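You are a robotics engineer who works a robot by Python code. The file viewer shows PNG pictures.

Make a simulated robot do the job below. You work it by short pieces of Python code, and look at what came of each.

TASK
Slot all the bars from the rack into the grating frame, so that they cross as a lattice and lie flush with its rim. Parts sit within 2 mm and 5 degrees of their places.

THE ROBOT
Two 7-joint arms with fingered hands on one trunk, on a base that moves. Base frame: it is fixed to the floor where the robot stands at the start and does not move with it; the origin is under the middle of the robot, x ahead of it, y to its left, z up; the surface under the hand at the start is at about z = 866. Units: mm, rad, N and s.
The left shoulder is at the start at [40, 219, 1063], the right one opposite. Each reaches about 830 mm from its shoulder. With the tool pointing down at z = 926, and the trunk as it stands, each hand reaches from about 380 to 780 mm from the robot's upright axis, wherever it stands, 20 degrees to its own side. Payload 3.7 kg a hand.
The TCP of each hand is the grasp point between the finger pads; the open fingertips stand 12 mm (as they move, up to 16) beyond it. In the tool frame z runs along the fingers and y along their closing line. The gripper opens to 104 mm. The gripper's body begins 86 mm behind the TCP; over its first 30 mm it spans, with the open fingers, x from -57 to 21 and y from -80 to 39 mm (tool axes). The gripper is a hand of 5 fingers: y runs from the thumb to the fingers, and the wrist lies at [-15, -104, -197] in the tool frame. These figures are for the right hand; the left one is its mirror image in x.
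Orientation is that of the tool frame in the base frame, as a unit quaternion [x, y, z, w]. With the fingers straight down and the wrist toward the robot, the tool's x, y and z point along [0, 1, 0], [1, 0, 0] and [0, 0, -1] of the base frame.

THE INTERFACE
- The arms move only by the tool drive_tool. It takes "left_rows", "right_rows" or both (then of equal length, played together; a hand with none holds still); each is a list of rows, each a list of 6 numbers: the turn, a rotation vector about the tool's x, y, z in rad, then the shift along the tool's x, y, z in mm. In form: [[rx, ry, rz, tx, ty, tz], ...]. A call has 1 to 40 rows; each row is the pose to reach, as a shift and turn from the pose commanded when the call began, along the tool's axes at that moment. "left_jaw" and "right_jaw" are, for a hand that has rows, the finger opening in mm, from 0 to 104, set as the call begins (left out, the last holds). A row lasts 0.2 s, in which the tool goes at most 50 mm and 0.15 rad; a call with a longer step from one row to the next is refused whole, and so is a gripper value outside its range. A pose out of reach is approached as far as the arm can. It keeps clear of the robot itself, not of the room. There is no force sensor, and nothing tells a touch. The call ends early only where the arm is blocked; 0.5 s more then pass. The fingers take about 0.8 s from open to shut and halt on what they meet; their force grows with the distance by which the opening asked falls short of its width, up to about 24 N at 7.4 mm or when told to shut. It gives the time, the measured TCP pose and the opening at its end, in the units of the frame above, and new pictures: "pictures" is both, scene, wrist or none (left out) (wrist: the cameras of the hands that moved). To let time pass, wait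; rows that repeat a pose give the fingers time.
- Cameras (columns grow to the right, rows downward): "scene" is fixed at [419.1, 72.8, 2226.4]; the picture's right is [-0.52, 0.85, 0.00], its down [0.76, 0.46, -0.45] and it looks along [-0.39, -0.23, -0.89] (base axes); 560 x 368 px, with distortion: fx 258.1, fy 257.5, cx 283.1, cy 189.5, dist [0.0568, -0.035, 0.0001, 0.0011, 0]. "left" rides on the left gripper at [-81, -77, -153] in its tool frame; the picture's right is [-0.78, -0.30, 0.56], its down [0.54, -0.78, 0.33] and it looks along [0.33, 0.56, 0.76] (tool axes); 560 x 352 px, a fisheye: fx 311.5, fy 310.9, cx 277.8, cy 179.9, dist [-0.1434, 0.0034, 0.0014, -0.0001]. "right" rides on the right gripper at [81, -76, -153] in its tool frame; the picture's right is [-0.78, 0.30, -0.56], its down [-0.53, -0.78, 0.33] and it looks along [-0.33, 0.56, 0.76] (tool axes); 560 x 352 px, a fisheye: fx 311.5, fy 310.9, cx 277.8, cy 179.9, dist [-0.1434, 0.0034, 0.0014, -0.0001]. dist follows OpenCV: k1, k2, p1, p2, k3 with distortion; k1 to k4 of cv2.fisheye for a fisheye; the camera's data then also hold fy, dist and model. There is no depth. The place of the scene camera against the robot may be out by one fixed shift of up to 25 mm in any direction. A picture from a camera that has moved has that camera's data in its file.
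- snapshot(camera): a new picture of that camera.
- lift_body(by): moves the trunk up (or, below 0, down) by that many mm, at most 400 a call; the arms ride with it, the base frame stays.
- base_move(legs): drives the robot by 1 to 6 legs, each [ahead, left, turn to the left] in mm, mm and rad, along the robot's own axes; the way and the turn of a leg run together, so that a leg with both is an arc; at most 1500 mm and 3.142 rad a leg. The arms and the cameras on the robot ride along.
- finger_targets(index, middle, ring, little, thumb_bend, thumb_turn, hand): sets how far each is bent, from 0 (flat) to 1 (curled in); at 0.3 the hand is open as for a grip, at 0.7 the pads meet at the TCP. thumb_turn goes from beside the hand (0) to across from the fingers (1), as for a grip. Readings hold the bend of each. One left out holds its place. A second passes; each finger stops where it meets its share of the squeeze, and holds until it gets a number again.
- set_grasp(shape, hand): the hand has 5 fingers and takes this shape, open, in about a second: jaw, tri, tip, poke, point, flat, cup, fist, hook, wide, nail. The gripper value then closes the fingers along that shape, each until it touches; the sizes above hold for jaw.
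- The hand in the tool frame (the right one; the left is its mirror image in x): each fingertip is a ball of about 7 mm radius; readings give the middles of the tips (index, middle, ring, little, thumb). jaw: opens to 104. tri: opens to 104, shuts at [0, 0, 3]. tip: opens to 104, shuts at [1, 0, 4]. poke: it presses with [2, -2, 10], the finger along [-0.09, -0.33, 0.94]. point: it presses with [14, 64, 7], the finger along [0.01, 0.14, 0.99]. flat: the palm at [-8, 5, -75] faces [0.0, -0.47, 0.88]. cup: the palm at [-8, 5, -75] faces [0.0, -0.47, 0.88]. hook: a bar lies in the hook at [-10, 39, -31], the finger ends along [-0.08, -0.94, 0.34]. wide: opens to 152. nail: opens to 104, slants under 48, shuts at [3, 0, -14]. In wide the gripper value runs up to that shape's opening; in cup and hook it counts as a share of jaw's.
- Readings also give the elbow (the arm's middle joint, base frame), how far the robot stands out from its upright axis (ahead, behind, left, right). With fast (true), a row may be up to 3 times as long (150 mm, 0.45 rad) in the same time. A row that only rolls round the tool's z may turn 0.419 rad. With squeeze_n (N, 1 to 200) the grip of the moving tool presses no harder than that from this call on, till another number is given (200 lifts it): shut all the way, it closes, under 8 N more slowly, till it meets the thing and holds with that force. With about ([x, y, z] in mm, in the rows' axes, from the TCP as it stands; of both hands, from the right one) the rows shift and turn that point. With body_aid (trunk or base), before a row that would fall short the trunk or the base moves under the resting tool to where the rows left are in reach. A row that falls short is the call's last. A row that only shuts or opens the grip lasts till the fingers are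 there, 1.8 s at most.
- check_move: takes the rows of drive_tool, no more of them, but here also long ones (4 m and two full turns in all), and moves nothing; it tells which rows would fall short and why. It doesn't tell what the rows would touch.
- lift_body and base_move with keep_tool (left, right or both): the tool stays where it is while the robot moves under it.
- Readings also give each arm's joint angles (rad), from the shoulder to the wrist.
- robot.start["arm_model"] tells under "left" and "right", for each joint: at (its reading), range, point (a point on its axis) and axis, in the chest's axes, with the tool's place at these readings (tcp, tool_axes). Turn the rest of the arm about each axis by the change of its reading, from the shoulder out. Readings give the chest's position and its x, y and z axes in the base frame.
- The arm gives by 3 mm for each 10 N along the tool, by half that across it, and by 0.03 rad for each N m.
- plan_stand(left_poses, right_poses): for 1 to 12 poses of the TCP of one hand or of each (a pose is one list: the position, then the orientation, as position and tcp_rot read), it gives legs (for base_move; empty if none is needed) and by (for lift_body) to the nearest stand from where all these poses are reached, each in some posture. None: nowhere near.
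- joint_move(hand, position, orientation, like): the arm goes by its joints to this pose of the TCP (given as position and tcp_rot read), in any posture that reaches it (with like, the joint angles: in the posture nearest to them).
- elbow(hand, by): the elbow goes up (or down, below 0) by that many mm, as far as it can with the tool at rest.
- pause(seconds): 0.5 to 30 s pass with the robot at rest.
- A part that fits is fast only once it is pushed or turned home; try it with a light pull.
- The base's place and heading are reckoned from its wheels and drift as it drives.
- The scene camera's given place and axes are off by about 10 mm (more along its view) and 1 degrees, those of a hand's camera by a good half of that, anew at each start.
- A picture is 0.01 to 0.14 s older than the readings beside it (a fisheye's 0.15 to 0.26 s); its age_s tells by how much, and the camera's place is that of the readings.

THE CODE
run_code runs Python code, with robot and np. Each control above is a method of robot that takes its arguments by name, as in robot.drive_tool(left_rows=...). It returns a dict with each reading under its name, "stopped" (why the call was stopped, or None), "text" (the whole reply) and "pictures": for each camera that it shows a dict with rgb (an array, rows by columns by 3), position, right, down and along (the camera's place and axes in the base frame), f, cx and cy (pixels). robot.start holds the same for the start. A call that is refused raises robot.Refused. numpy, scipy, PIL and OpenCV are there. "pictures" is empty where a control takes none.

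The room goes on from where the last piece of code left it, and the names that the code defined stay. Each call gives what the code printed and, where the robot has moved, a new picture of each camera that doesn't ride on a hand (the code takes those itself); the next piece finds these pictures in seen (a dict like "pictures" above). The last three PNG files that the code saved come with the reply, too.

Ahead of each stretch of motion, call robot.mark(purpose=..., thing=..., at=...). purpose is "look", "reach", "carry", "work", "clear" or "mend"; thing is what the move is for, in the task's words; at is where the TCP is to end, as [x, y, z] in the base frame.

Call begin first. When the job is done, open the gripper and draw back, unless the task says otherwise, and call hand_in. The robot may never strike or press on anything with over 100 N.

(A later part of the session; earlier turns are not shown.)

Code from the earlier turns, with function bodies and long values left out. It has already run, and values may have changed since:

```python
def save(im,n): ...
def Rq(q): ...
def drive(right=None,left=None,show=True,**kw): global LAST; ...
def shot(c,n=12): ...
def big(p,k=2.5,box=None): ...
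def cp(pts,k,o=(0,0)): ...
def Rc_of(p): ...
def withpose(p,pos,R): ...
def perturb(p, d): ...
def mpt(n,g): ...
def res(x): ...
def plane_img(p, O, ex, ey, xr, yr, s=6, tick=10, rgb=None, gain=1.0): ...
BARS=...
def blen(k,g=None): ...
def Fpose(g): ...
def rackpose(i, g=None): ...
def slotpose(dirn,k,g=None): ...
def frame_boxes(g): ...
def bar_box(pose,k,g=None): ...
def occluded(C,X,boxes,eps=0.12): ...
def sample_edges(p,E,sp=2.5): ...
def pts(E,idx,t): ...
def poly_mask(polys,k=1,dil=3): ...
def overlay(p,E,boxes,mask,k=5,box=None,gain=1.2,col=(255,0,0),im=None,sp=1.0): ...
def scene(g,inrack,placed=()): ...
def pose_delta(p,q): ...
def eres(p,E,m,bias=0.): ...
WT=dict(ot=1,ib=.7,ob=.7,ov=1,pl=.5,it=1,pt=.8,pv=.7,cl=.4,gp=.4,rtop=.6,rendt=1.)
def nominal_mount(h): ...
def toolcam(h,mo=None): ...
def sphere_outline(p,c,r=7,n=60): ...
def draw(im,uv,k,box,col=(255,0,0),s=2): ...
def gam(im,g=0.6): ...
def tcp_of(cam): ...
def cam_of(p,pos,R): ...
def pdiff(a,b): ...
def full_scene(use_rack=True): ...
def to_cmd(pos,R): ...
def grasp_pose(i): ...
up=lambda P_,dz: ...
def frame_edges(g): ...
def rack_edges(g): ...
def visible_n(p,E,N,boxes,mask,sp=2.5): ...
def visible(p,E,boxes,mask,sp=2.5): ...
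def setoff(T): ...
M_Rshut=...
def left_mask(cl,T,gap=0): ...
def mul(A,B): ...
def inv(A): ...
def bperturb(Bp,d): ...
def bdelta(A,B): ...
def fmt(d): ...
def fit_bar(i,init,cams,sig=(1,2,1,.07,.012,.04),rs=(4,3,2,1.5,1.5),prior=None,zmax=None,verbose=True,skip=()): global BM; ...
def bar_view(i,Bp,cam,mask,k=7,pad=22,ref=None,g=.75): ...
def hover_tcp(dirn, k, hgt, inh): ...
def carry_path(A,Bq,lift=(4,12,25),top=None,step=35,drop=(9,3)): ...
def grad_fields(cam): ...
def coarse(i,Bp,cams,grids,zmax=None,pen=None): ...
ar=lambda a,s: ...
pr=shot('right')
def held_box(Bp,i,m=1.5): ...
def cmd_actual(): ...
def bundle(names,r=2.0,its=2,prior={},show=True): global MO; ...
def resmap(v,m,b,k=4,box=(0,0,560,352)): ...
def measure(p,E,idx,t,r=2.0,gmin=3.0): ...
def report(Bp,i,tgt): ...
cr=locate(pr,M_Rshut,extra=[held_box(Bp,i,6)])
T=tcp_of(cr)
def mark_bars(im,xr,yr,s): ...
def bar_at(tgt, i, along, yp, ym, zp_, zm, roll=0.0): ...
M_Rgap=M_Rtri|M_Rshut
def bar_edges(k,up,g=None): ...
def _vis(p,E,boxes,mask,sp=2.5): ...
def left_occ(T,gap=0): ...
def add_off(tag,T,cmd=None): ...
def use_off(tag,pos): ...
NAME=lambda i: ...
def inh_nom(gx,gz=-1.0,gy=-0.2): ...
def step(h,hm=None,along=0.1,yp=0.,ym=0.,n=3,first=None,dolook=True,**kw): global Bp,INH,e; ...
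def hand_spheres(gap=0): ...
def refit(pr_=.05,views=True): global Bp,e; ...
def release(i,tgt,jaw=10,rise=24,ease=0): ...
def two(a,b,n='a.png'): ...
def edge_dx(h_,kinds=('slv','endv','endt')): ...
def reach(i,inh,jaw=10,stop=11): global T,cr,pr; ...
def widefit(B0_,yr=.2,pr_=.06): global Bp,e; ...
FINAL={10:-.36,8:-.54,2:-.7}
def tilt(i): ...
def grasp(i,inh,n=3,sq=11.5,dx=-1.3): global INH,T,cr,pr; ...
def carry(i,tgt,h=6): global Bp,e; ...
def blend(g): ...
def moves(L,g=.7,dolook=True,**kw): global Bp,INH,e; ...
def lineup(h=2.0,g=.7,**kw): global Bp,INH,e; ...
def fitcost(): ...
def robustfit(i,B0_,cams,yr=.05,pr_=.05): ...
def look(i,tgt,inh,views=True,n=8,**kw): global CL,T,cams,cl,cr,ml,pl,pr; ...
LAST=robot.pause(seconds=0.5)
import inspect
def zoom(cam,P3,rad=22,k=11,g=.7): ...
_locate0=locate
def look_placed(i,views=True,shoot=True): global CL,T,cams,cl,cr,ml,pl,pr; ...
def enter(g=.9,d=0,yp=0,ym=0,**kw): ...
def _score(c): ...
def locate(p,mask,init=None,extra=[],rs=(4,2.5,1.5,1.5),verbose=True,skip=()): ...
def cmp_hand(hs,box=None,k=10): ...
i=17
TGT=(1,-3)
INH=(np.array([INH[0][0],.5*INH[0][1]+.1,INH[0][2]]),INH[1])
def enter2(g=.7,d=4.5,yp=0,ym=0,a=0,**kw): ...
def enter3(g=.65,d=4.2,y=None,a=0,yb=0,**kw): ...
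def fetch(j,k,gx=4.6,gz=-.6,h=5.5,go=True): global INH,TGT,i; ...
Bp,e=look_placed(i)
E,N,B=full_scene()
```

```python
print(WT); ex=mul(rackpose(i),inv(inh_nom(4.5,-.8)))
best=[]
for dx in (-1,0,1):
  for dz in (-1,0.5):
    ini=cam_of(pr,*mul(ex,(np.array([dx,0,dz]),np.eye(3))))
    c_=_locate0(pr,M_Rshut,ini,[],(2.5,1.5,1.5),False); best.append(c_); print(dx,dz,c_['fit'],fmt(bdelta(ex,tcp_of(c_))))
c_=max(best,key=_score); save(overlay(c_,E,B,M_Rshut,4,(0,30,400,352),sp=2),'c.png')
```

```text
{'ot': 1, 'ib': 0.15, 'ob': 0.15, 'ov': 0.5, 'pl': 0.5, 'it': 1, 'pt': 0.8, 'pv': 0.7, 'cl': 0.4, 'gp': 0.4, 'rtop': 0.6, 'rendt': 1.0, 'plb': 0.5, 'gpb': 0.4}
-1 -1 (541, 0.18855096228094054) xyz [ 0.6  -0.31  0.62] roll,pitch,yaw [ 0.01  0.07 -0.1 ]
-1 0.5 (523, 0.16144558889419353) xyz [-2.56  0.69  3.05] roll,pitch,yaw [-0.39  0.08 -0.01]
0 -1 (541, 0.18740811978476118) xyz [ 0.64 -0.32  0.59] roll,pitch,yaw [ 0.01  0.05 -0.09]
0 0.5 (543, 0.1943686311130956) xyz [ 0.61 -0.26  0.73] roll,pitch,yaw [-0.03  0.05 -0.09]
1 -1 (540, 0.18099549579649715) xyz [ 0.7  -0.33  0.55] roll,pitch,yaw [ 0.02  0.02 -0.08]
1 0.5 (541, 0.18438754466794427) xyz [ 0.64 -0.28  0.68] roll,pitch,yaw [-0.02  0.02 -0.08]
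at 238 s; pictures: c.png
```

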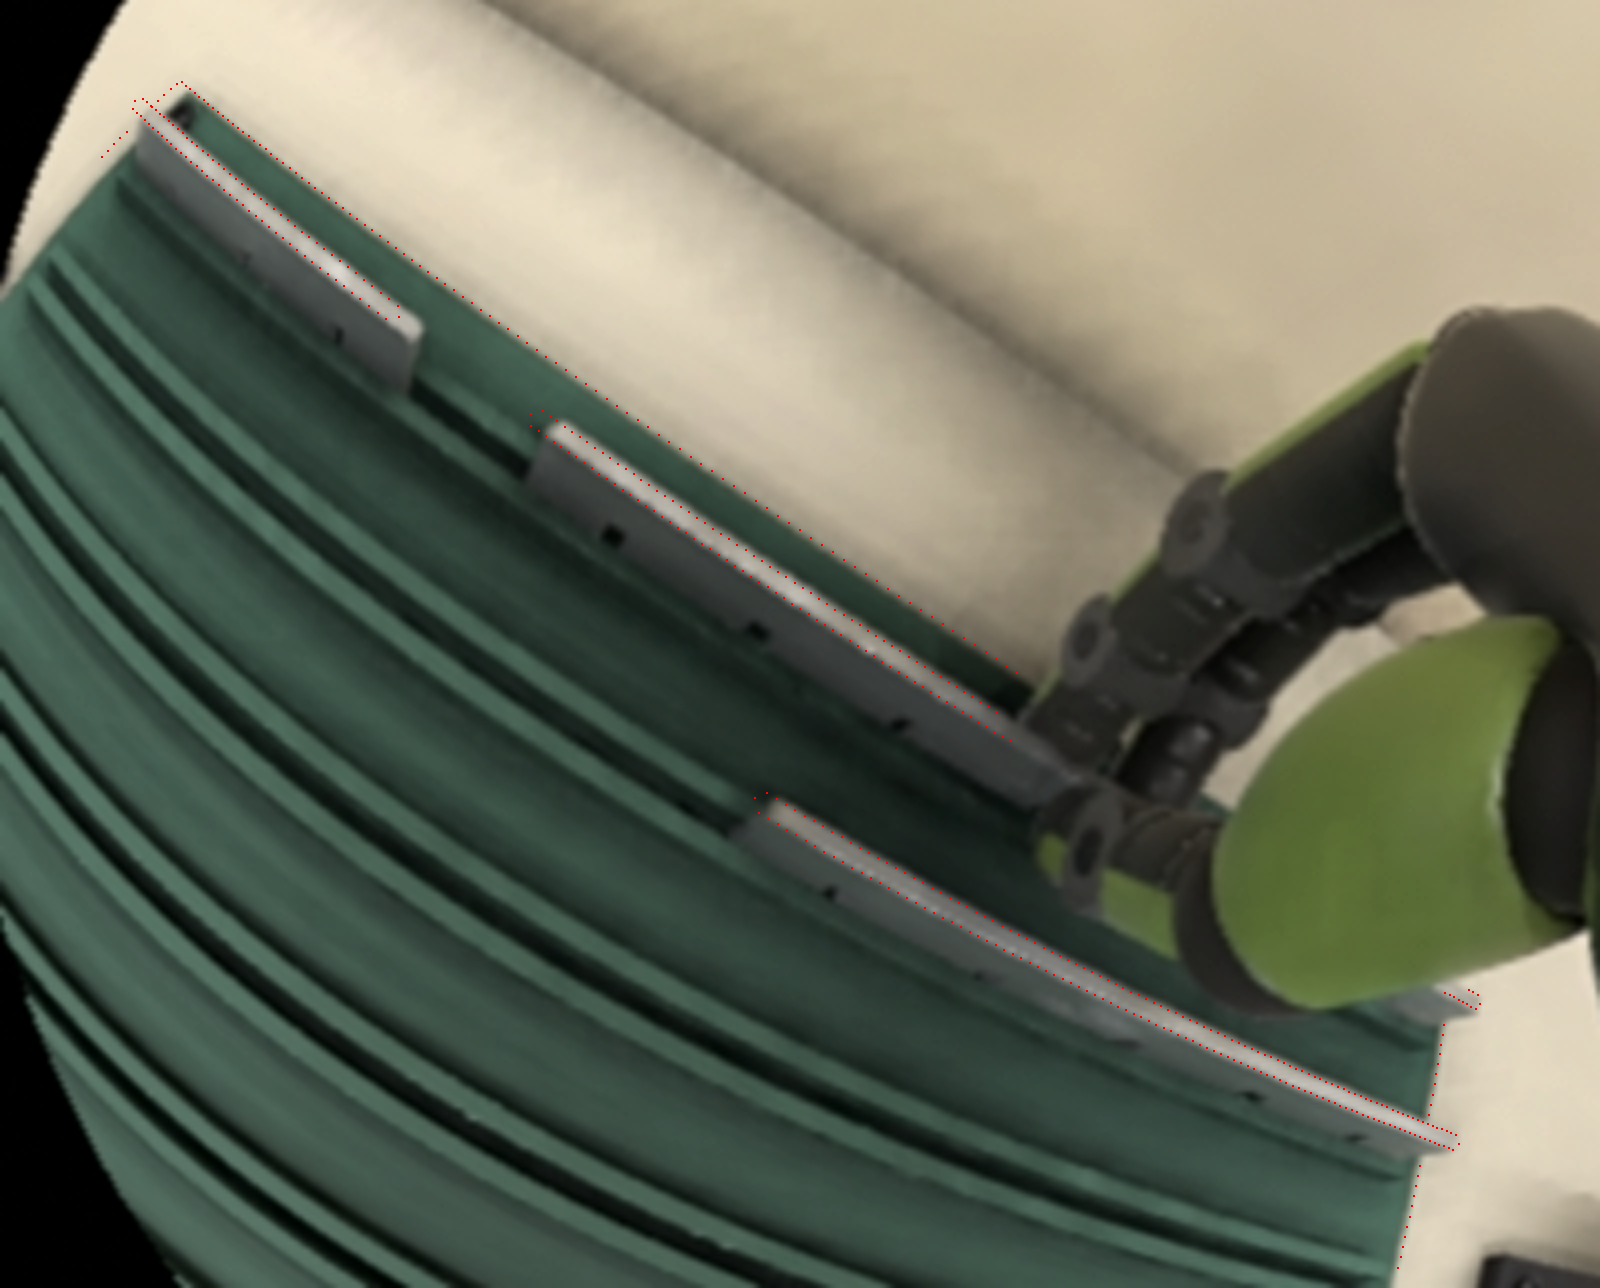

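```python
def _score(c): return c['fit'][0]/(2+c['fit'][1])
c_=max(best,key=_score); print(c_['fit'],fmt(bdelta(tcp_of(c_),rackpose(i))))
INH=(np.array([3.9,.3,-2.2]),INH[1]); carry(i,TGT,h=6.5)
```

```text
(541, 0.18438754466794427) xyz [ 3.86  0.08 -1.47] roll,pitch,yaw [ 5.22 -0.02  0.08]
[[9.0, 6.9, 4.2], [-7.8, 4.7, 3.4]] [-0.5, -6.6, 1.8] [1.977, 0.599, -1.937, 1.82, -1.716, 0.735, -2.492]
cams 921/0.18 998/0.14 tcp vs expected xyz [-0.05  0.56  0.22] roll,pitch,yaw [0.15 0.21 0.02]
bar fit  r:bot84/0.10 endt2/0.41 endv22/0.26 slv27/0.23 top174/0.11 l:bot53/0.26 endv27/0.27 slv24/0.16 top87/0.14 | sd xyz [0.12 0.06 0.09] roll,pitch,yaw [0.2  0.09 0.06]
cost 0.42 tries 1 in hand xyz [ 3.87  0.21 -1.46] roll,pitch,yaw [4.68 0.12 3.37]
   along -0.24 | across +end +6.16 -end -4.78 | lower edge over rim +end 6.41 -end 7.79 | roll -0.4
at 242 s; pictures: scene, a.png
```

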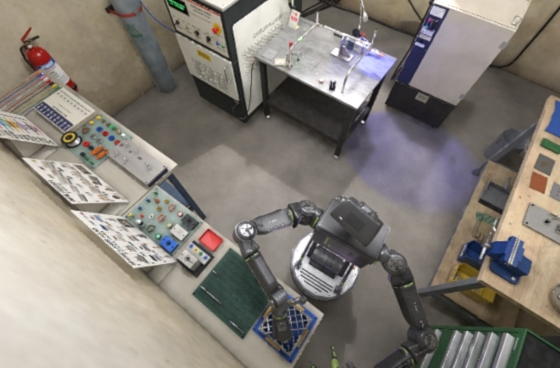

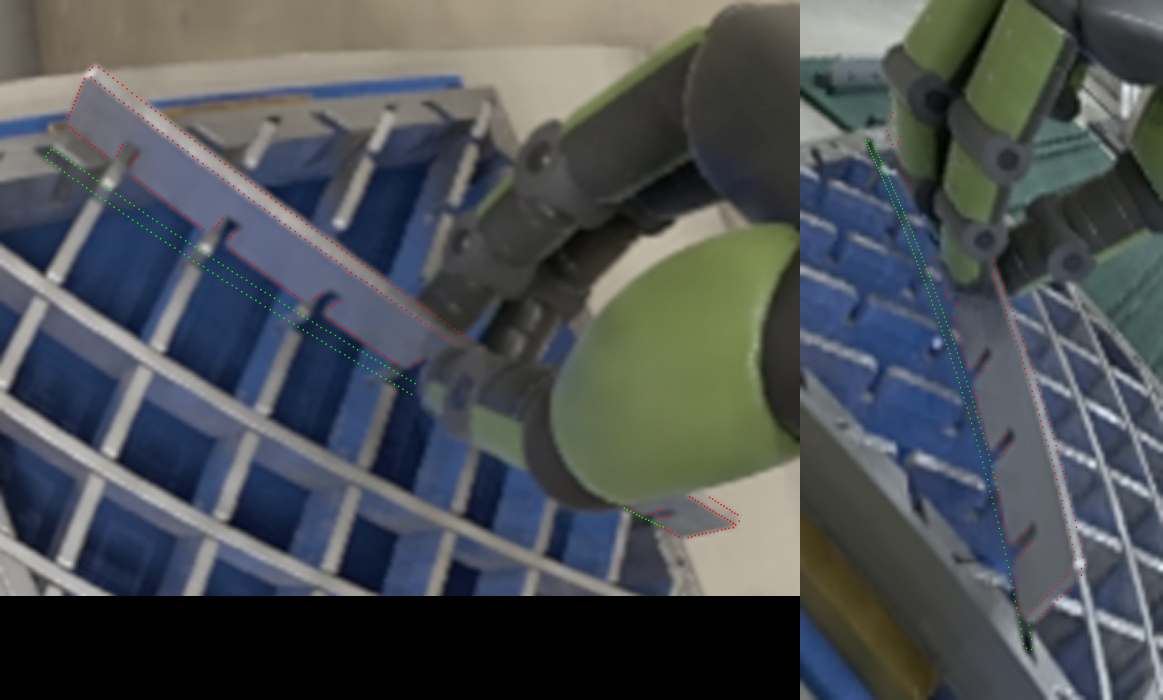

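```python
moves([(-.2,2.6,-2.1,5.2,7),(-.3,-.1,-.1,3.5,5.8),(-.3,-.1,-.1,2.5,4.9)],g=.6,wide=True)
```

```text
cams 898/0.17 992/0.15 tcp vs expected xyz [-0.95 -0.14 -0.98] roll,pitch,yaw [-0.18 -0.26  0.37]
bar fit  r:bot83/0.09 endt2/0.36 endv22/0.23 slv26/0.11 top176/0.12 l:bot57/0.16 endv26/0.24 slv27/0.22 top91/0.12 | sd xyz [0.13 0.06 0.09] roll,pitch,yaw [0.19 0.08 0.05]
cost 0.39 tries 1 in hand xyz [ 3.76  0.19 -1.45] roll,pitch,yaw [4.85 0.18 3.28]
   along -1.40 | across +end +0.25 -end -0.75 | lower edge over rim +end 3.18 -end 6.14 | roll -0.0
at 243 s; pictures: scene, a.png
```

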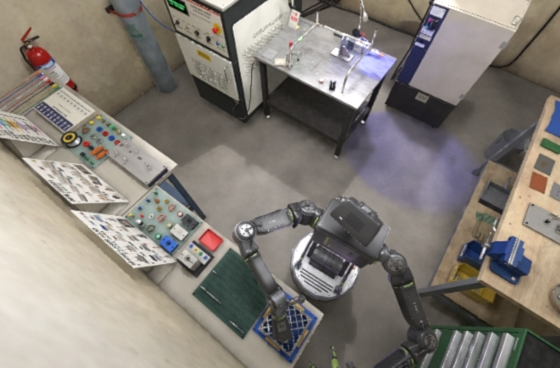

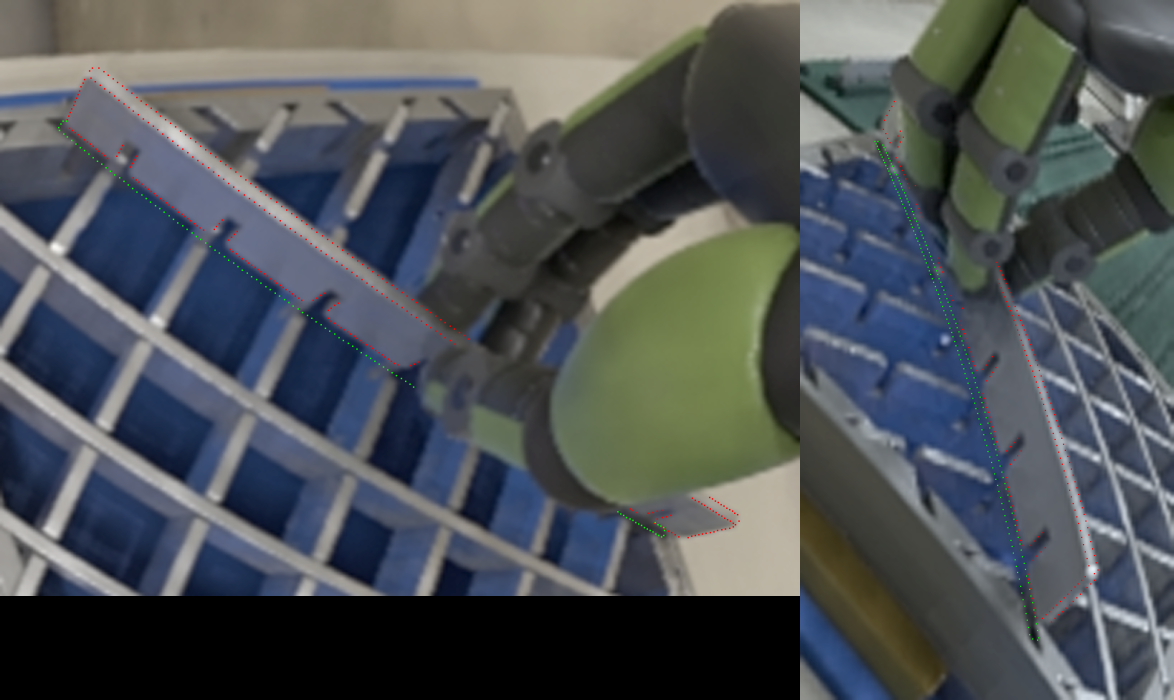

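```python
y=-.15
moves([(-.3,y,y,1.8,4.4),(-.3,y,y,0,2.6),(0,y,y,-1.8,1.4),(.55,y,y,-3.,.3),(.75,y,y,-3.8,-1.7),(.5,y,y,-4.6,-4.2)],g=.65,wide=True)
```

```text
cams 989/0.19 982/0.14 tcp vs expected xyz [ 0.76 -0.56 -0.08] roll,pitch,yaw [-0.   -0.3  -0.41]
bar fit  r:bot72/0.04 endt2/0.29 endv14/0.76 slv22/0.45 top179/0.14 l:bot35/0.26 endv16/0.27 slv14/0.26 top90/0.12 | sd xyz [0.17 0.07 0.1 ] roll,pitch,yaw [0.2  0.1  0.07]
cost 0.39 tries 1 in hand xyz [ 3.83  0.57 -0.75] roll,pitch,yaw [ 4.41 -1.47  3.77]
   along +0.65 | across +end +0.11 -end -0.47 | lower edge over rim +end -8.43 -end -1.67 | roll -0.5
at 244 s; pictures: scene, a.png
```

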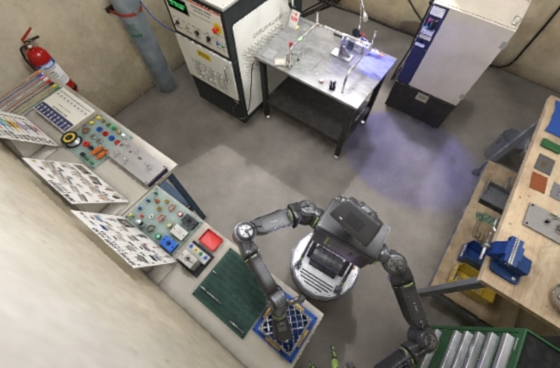

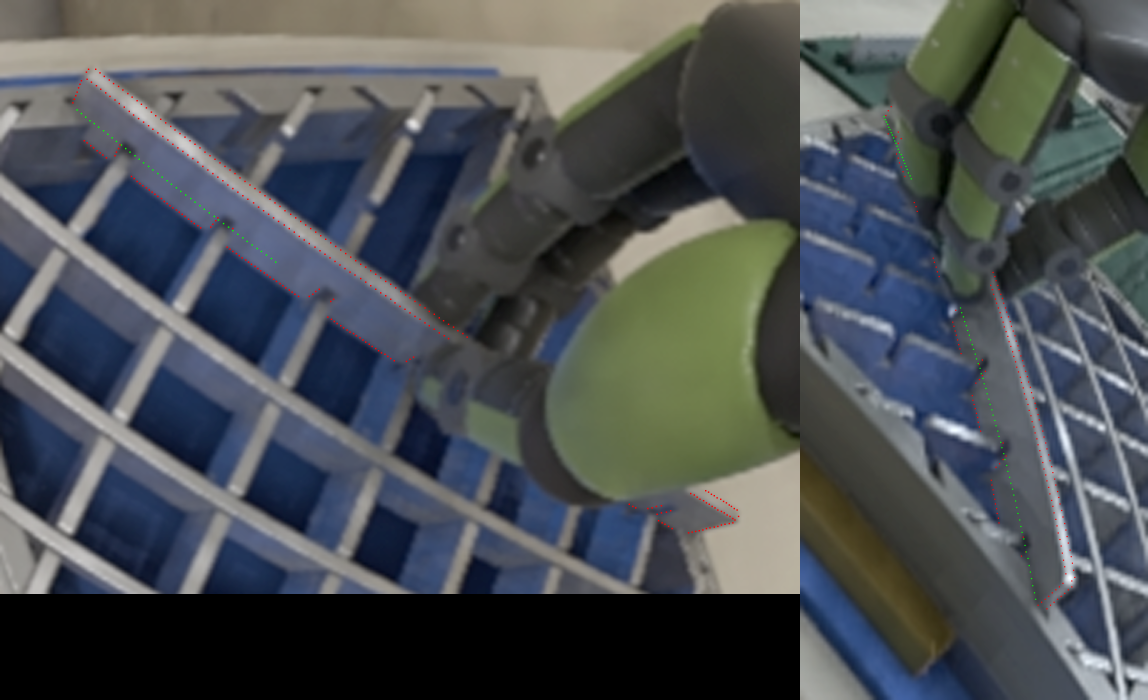

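```python
moves([(.4,.3,0,-8.2,-1.9),(.3,.4,.3,-7.9,-2.4),(.25,.4,.3,-7.6,-3.1),(.2,.3,.2,-7.4,-3.8)],g=.7,wide=True)
```

```text
cams 949/0.19 991/0.13 tcp vs expected xyz [-0.74 -0.3   1.54] roll,pitch,yaw [0.05 0.21 0.24]
bar fit  r:bot76/0.06 endt2/0.74 endv14/0.25 slv16/0.43 top177/0.12 l:bot29/0.32 endv13/0.28 slv4/0.06 top94/0.11 | sd xyz [0.17 0.06 0.1 ] roll,pitch,yaw [0.2  0.1  0.06]
cost 0.35 tries 1 in hand xyz [ 3.81 -0.01 -1.43] roll,pitch,yaw [ 3.13 -2.12  3.51]
   along -0.75 | across +end +0.01 -end -0.12 | lower edge over rim +end -8.95 -end -4.06 | roll -1.2
at 246 s; pictures: scene, a.png
```

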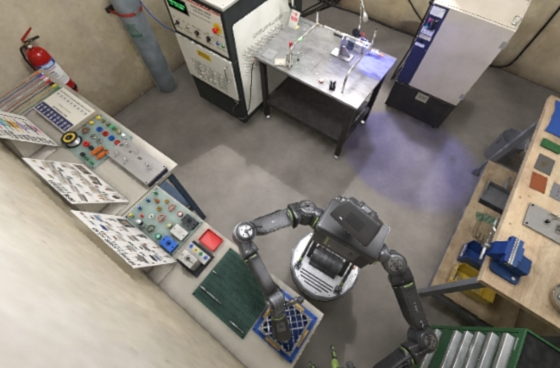

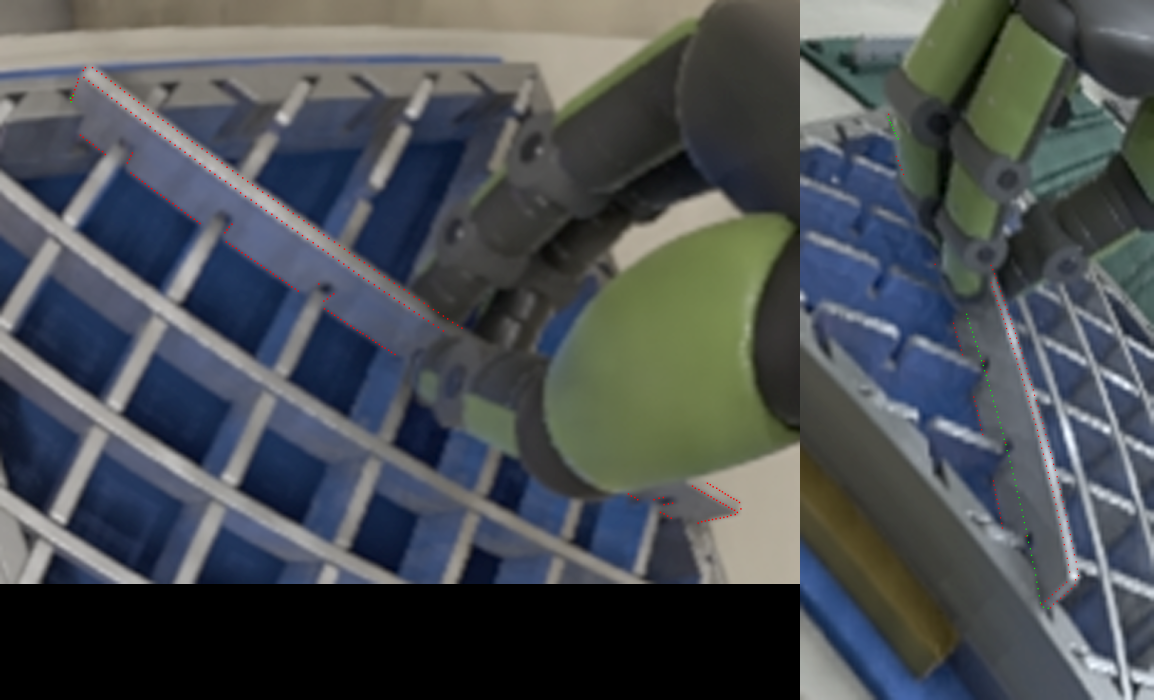

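```python
moves([(-.1,0,0,-8.2,-4.9),(0,0,0,-7.8,-5.6)],g=.8,dolook=False)
release(i,TGT,rise=18,ease=.3); Bp,e=look_placed(i); FINAL[i]=e[0]
```

```text
[[9.6, 12.4, 3.9], [-8.0, 11.5, 3.8]] [0.0, -12.5, 3.3]
  loc [(717, 0.3), (994, 0.18), (997, 0.18), (996, 0.18)]
cams 997/0.18 1015/0.15 tcp vs expected xyz [-0.11 -0.29 -0.05] roll,pitch,yaw [0.05 0.13 0.01]
cost 0.23 w 365   along -0.18 | across +end +0.11 -end -0.06 | lower edge over rim +end -20.00 -end -20.33 | roll -0.9
cost 0.23 w 365   along -0.17 | across +end +0.11 -end -0.06 | lower edge over rim +end -20.00 -end -20.33 | roll -0.9
bar fit  r:bot62/0.06 endt1/0.01 slv5/0.93 top153/0.09 l:slv10/0.48 top170/0.08 | sd xyz [0.39 0.06 0.07] roll,pitch,yaw [0.25 0.08 0.06]
   along -0.19 | across +end +0.12 -end -0.05 | lower edge over rim +end -19.99 -end -20.33 | roll -0.9
at 248 s; pictures: scene, b.png
```

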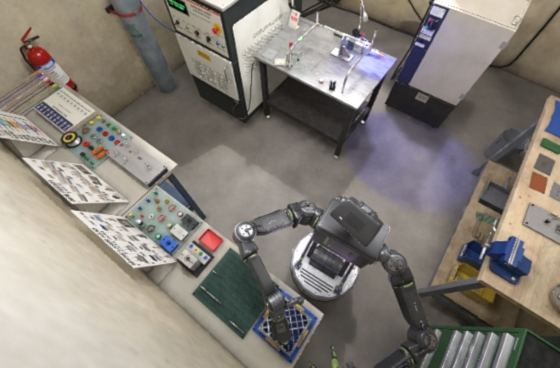

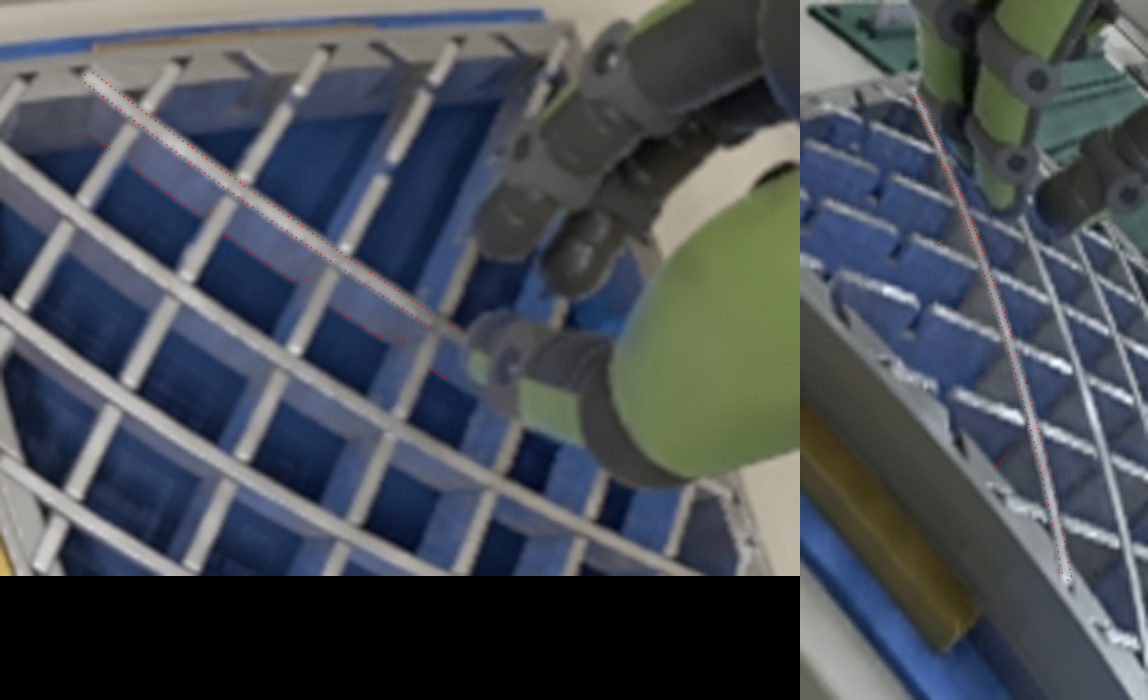

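```python
src=inspect.getsource(reach).replace("cr['fit'][0]<400","cr['fit'][0]<200"); exec(src)
i=3; TGT=(1,2); INH=inh_nom(4.5,-.8); print(BARS[i],NAME(i))
d=reach(i,INH)
E,N,B=full_scene(); save(overlay(cr,E,B,M_Rgap,4,(0,30,400,352),sp=2),'c.png')
```

```text
(1, -1, 2, 0) 135 mm notch-down bar
cam 308/0.08 tcp vs aim xyz [0.65 0.37 0.23] roll,pitch,yaw [-0.   -0.02 -0.18] [2.0, 1.159, -2.082, 1.529, -1.761, 0.806, -2.587]
at 252 s; pictures: scene, c.png
```

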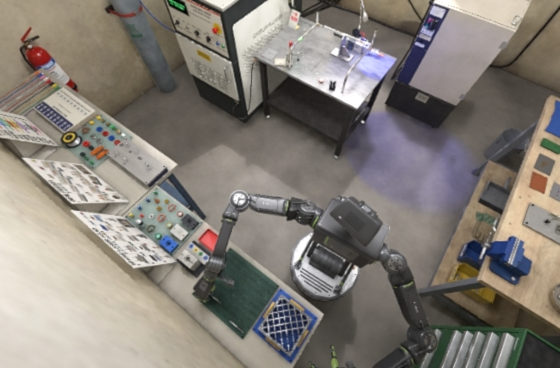

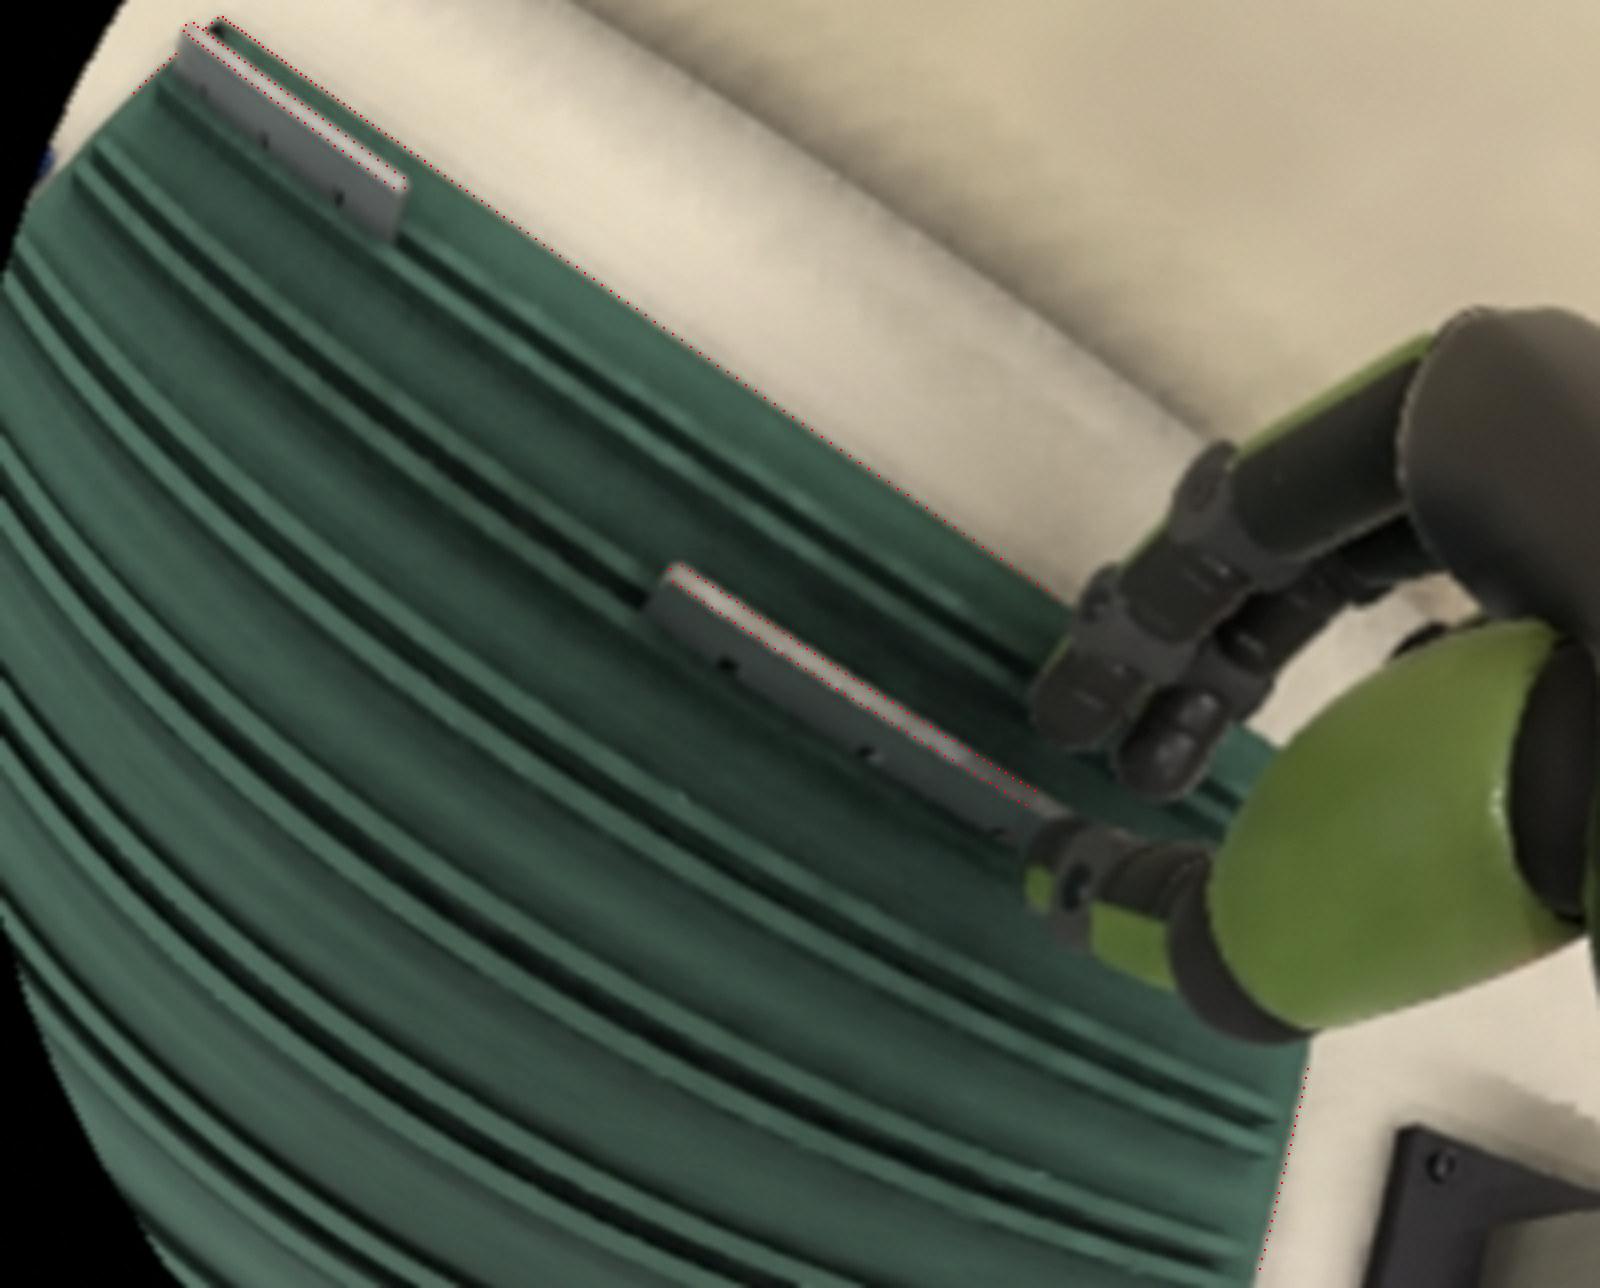

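```python
grasp(i,inh_nom(4.5,-.8+.45-.65*d[2]),dx=-.7+.45*d[0])
m=INH[0]; INH=(np.array([np.clip(m[0],3.5,5.5),.3,np.clip(m[2]-.3,-2.8,-1)]),INH[1]); carry(i,TGT,h=6)
```

```text
loc [(227, 0.24), (299, 0.18), (226, 0.23), (299, 0.18)]
cam 299/0.18 tcp vs aim xyz [0.52 0.76 0.15] roll,pitch,yaw [0.33 0.08 0.  ] [[8.0, 6.0, 3.2], [-9.0, 6.0, 3.5]] [0.5, -7.8, 1.7]
vs rack xyz [-0.    0.09 -0.  ] roll,pitch,yaw [-0.46 -0.   -0.19] | in hand xyz [ 3.98 -0.87 -0.63] roll,pitch,yaw [ 4.41 -0.08 -0.19]
[[9.4, 5.7, 3.6], [-9.0, 6.0, 3.5]] [0.0, -6.7, 2.1] [1.948, 0.532, -1.915, 1.73, -1.702, 0.738, -2.517]
cams 791/0.19 1007/0.15 tcp vs expected xyz [-0.21  0.24 -0.72] roll,pitch,yaw [-0.07  0.18  0.2 ]
bar fit  r:bot52/0.10 endt1/0.00 endv18/0.17 slv15/0.36 top136/0.11 l:bot29/0.25 endv19/0.37 slv17/0.18 top64/0.14 | sd xyz [0.11 0.1  0.15] roll,pitch,yaw [0.24 0.2  0.13]
cost 0.39 tries 1 in hand xyz [ 4.05  0.56 -1.2 ] roll,pitch,yaw [4.56 0.19 1.15]
   along -0.28 | across +end +2.28 -end -0.84 | lower edge over rim +end 6.97 -end 8.91 | roll -0.7
at 259 s; pictures: scene, a.png
```

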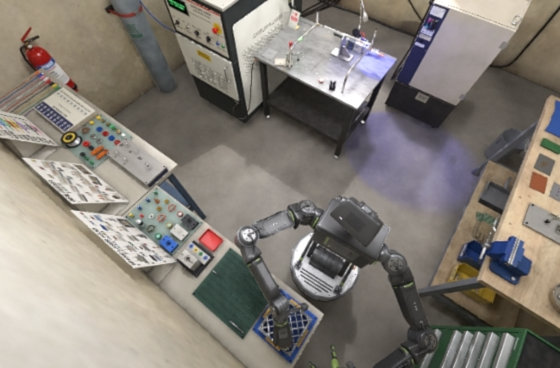

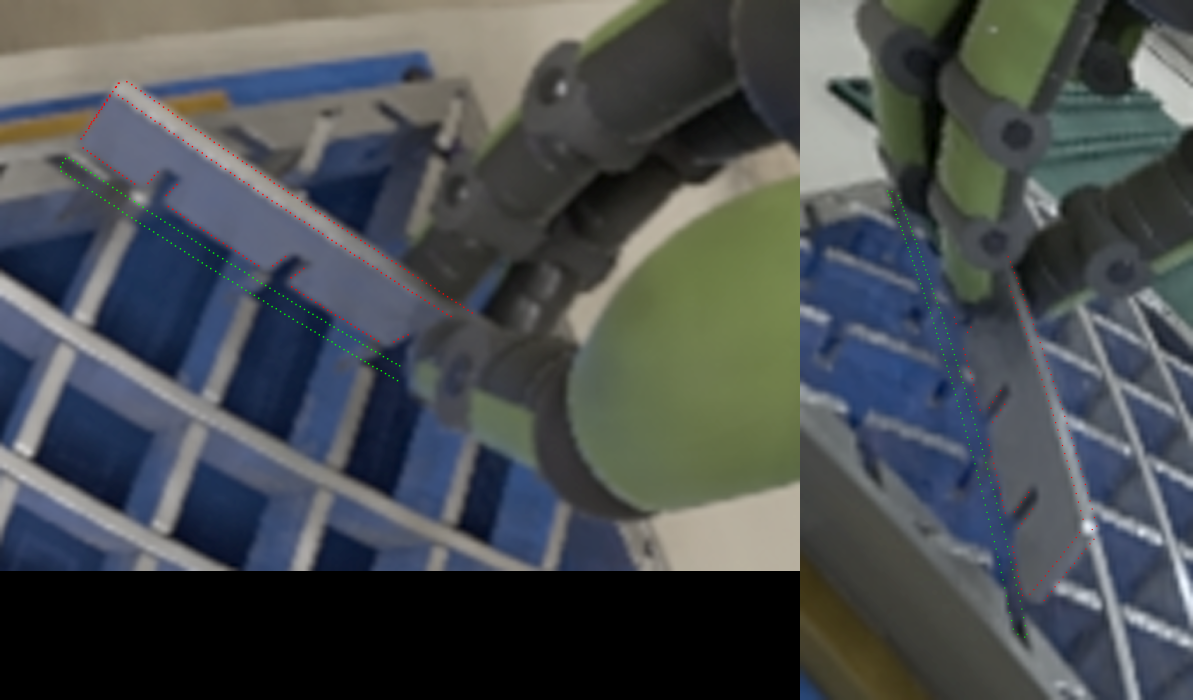

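```python
moves([(-.2,.9,-.4,5.2,7.2),(-.2,0,0,3.2,5.2),(-.2,0,0,2.1,4.1)],g=.6,wide=True)
```

```text
loc [(572, 0.28), (834, 0.22), (836, 0.22), (833, 0.22)]
cams 836/0.22 996/0.15 tcp vs expected xyz [-0.34 -1.99 -0.12] roll,pitch,yaw [-0.02 -0.42 -0.05]
bar fit  r:bot52/0.07 endt1/0.09 endv20/0.38 slv17/0.36 top134/0.14 l:bot34/0.24 endv20/0.38 slv17/0.31 top68/0.11 | sd xyz [0.11 0.1  0.13] roll,pitch,yaw [0.23 0.18 0.12]
cost 0.45 tries 1 in hand xyz [ 4.    0.31 -1.25] roll,pitch,yaw [ 5.22  1.36 -1.46]
   along -0.40 | across +end -5.60 -end +0.66 | lower edge over rim +end 2.84 -end 3.32 | roll +0.7
at 260 s; pictures: scene, a.png
```

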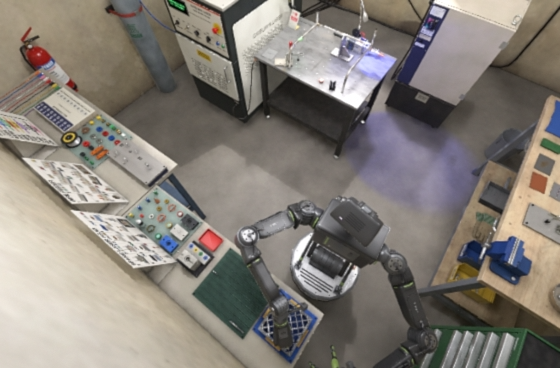

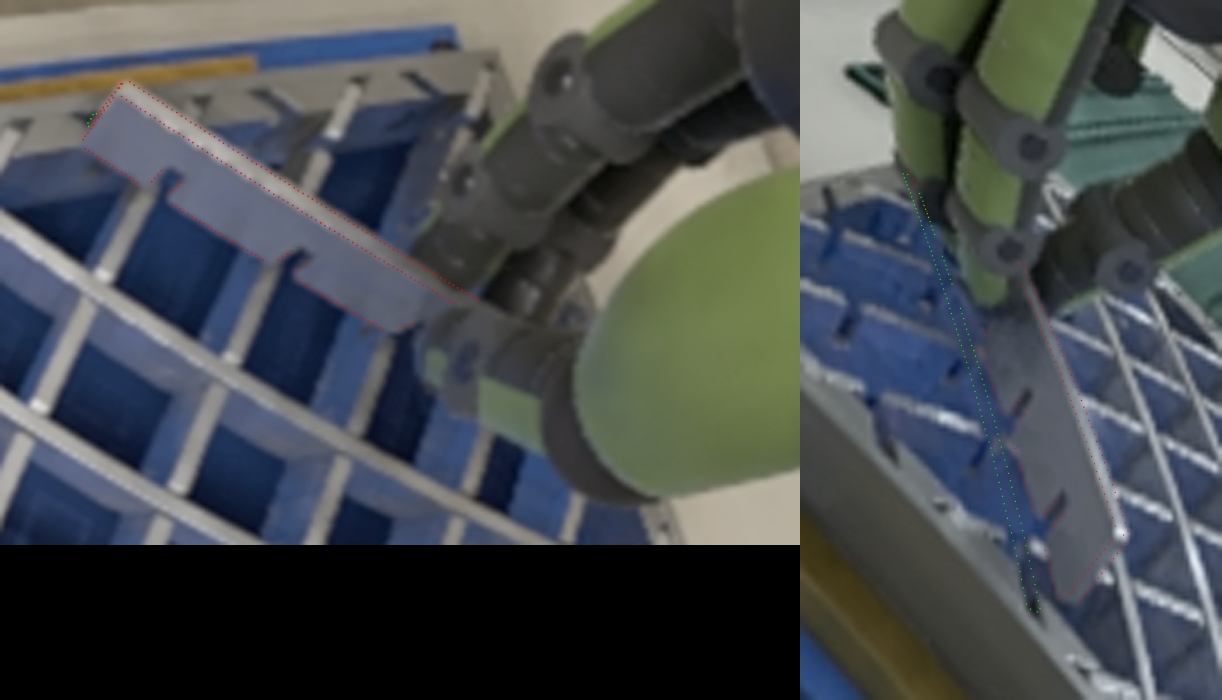

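```python
print(LAST['right_fingertips'],LAST['right_finger_gap'],LAST['right_bend'],LAST['stopped'])
LAST=robot.pause(seconds=.5); print(LAST['right_fingertips'],LAST['right_finger_gap'])
Bp,e=look(i,TGT,mul(inv(T),Bp),wide=True)
```

```text
[[8.2, 6.1, 4.5], [-8.0, 6.1, 4.1], [-25.4, -3.9, -66.6], [-36.7, -5.6, -69.4], [0.0, -6.7, 2.1]] 0.3 [0.7, 0.7, 1.0, 1.0, 0.69, 1.0] None
[[8.2, 6.1, 4.5], [-8.0, 6.1, 4.1], [-25.4, -3.9, -66.6], [-36.7, -5.6, -69.4], [0.0, -6.7, 2.1]] 0.3
  loc [(564, 0.31), (840, 0.22), (839, 0.21), (840, 0.22)]
cams 839/0.21 990/0.14 tcp vs expected xyz [-0.36 -1.69  0.27] roll,pitch,yaw [-0.02 -0.43 -0.03]
bar fit  r:bot53/0.07 endt1/0.27 endv20/0.34 slv17/0.41 top134/0.13 l:bot34/0.27 endv16/0.27 slv17/0.33 top68/0.13 | sd xyz [0.11 0.1  0.13] roll,pitch,yaw [0.23 0.18 0.12]
cost 0.46 tries 3 in hand xyz [ 4.04  0.27 -1.32] roll,pitch,yaw [ 5.19  1.32 -1.44]
   along -0.41 | across +end -5.26 -end +0.92 | lower edge over rim +end 2.48 -end 3.06 | roll +0.6
at 260 s; pictures: scene, a.png
```

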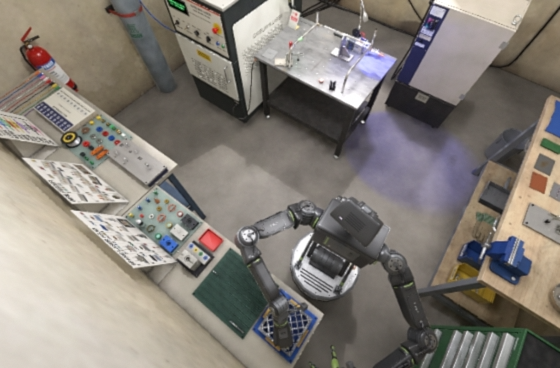

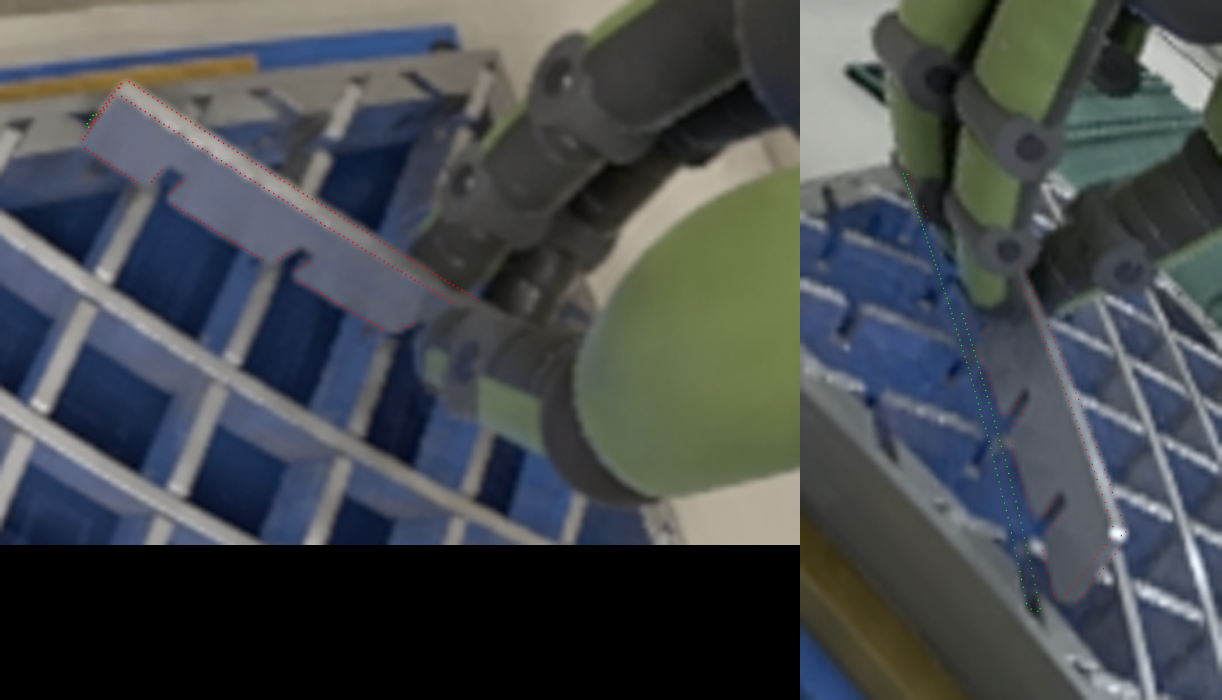

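```python
moves([(-.3,-2.4,.4,2.8,3.8),(-.2,0,0,2.6,4.3),(-.2,0,0,2.2,4.1)],g=.55,wide=True)
```

```text
loc [(556, 0.26), (814, 0.2), (690, 0.32), (813, 0.2)]
cams 814/0.20 993/0.16 tcp vs expected xyz [-0.46 -0.26 -0.15] roll,pitch,yaw [-0.14  0.28 -0.29]
bar fit  r:bot53/0.08 endt1/0.00 endv20/0.38 slv16/0.29 top133/0.09 l:bot31/0.18 endv21/0.27 slv18/0.16 top59/0.13 | sd xyz [0.12 0.11 0.15] roll,pitch,yaw [0.24 0.2  0.14]
cost 0.45 tries 2 in hand xyz [ 3.92  0.34 -1.27] roll,pitch,yaw [ 5.27  1.44 -1.28]
   along -0.63 | across +end -0.42 -end -0.03 | lower edge over rim +end 2.77 -end 3.76 | roll -0.1
at 261 s; pictures: scene, a.png
```

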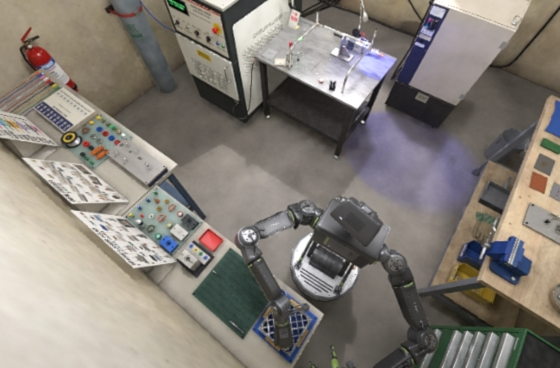

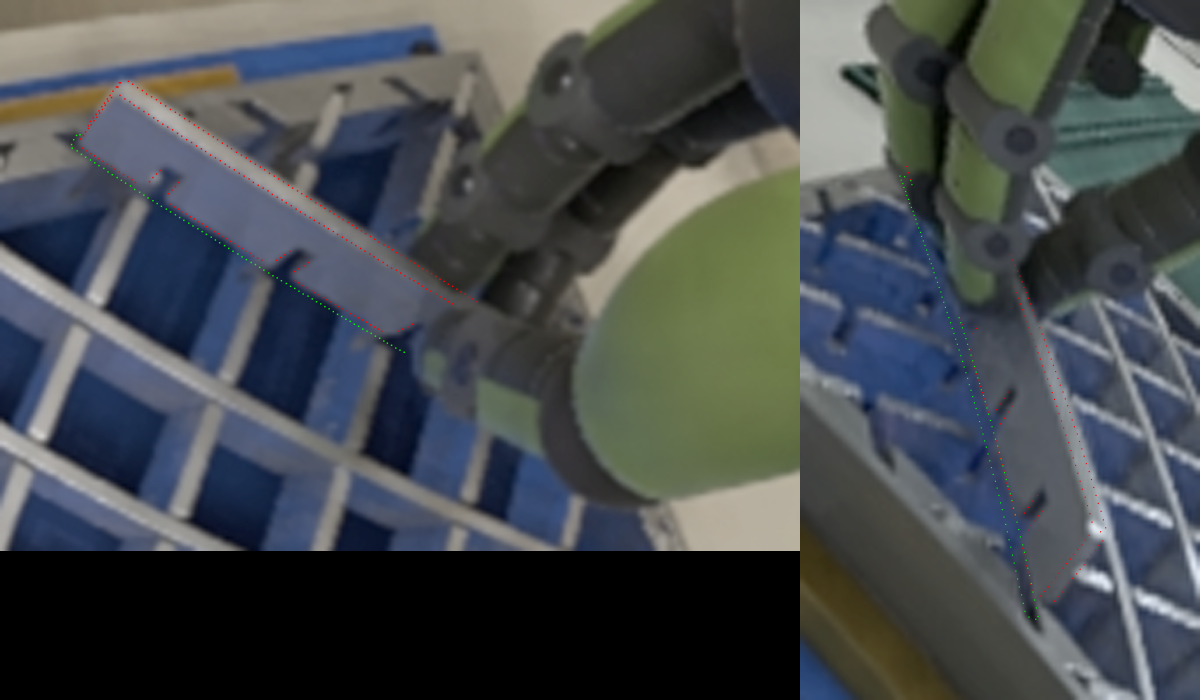

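```python
y=-.1
moves([(-.2,y,y,1.4,3.),(-.2,y,y,-.3,1.7),(.1,y,y,-2,.4),(.45,y,y,-3.2,-1.4),(.4,y,y,-4.4,-3.9)],g=.6,wide=True)
```

```text
loc [(559, 0.31), (843, 0.21), (842, 0.21), (843, 0.21)]
cams 843/0.21 994/0.15 tcp vs expected xyz [ 0.3  -0.28  0.04] roll,pitch,yaw [ 0.18 -0.13  0.12]
bar fit  r:bot46/0.06 endv21/0.30 slv19/0.68 top132/0.10 l:bot17/0.18 endv21/0.26 slv17/0.19 top63/0.13 | sd xyz [0.12 0.1  0.14] roll,pitch,yaw [0.25 0.2  0.14]
cost 0.36 tries 1 in hand xyz [ 3.82  0.54 -1.4 ] roll,pitch,yaw [ 5.59  4.25 -1.33]
   along +1.54 | across +end -0.36 -end -0.30 | lower edge over rim +end -1.14 -end -7.00 | roll +0.5
at 262 s; pictures: scene, a.png
```

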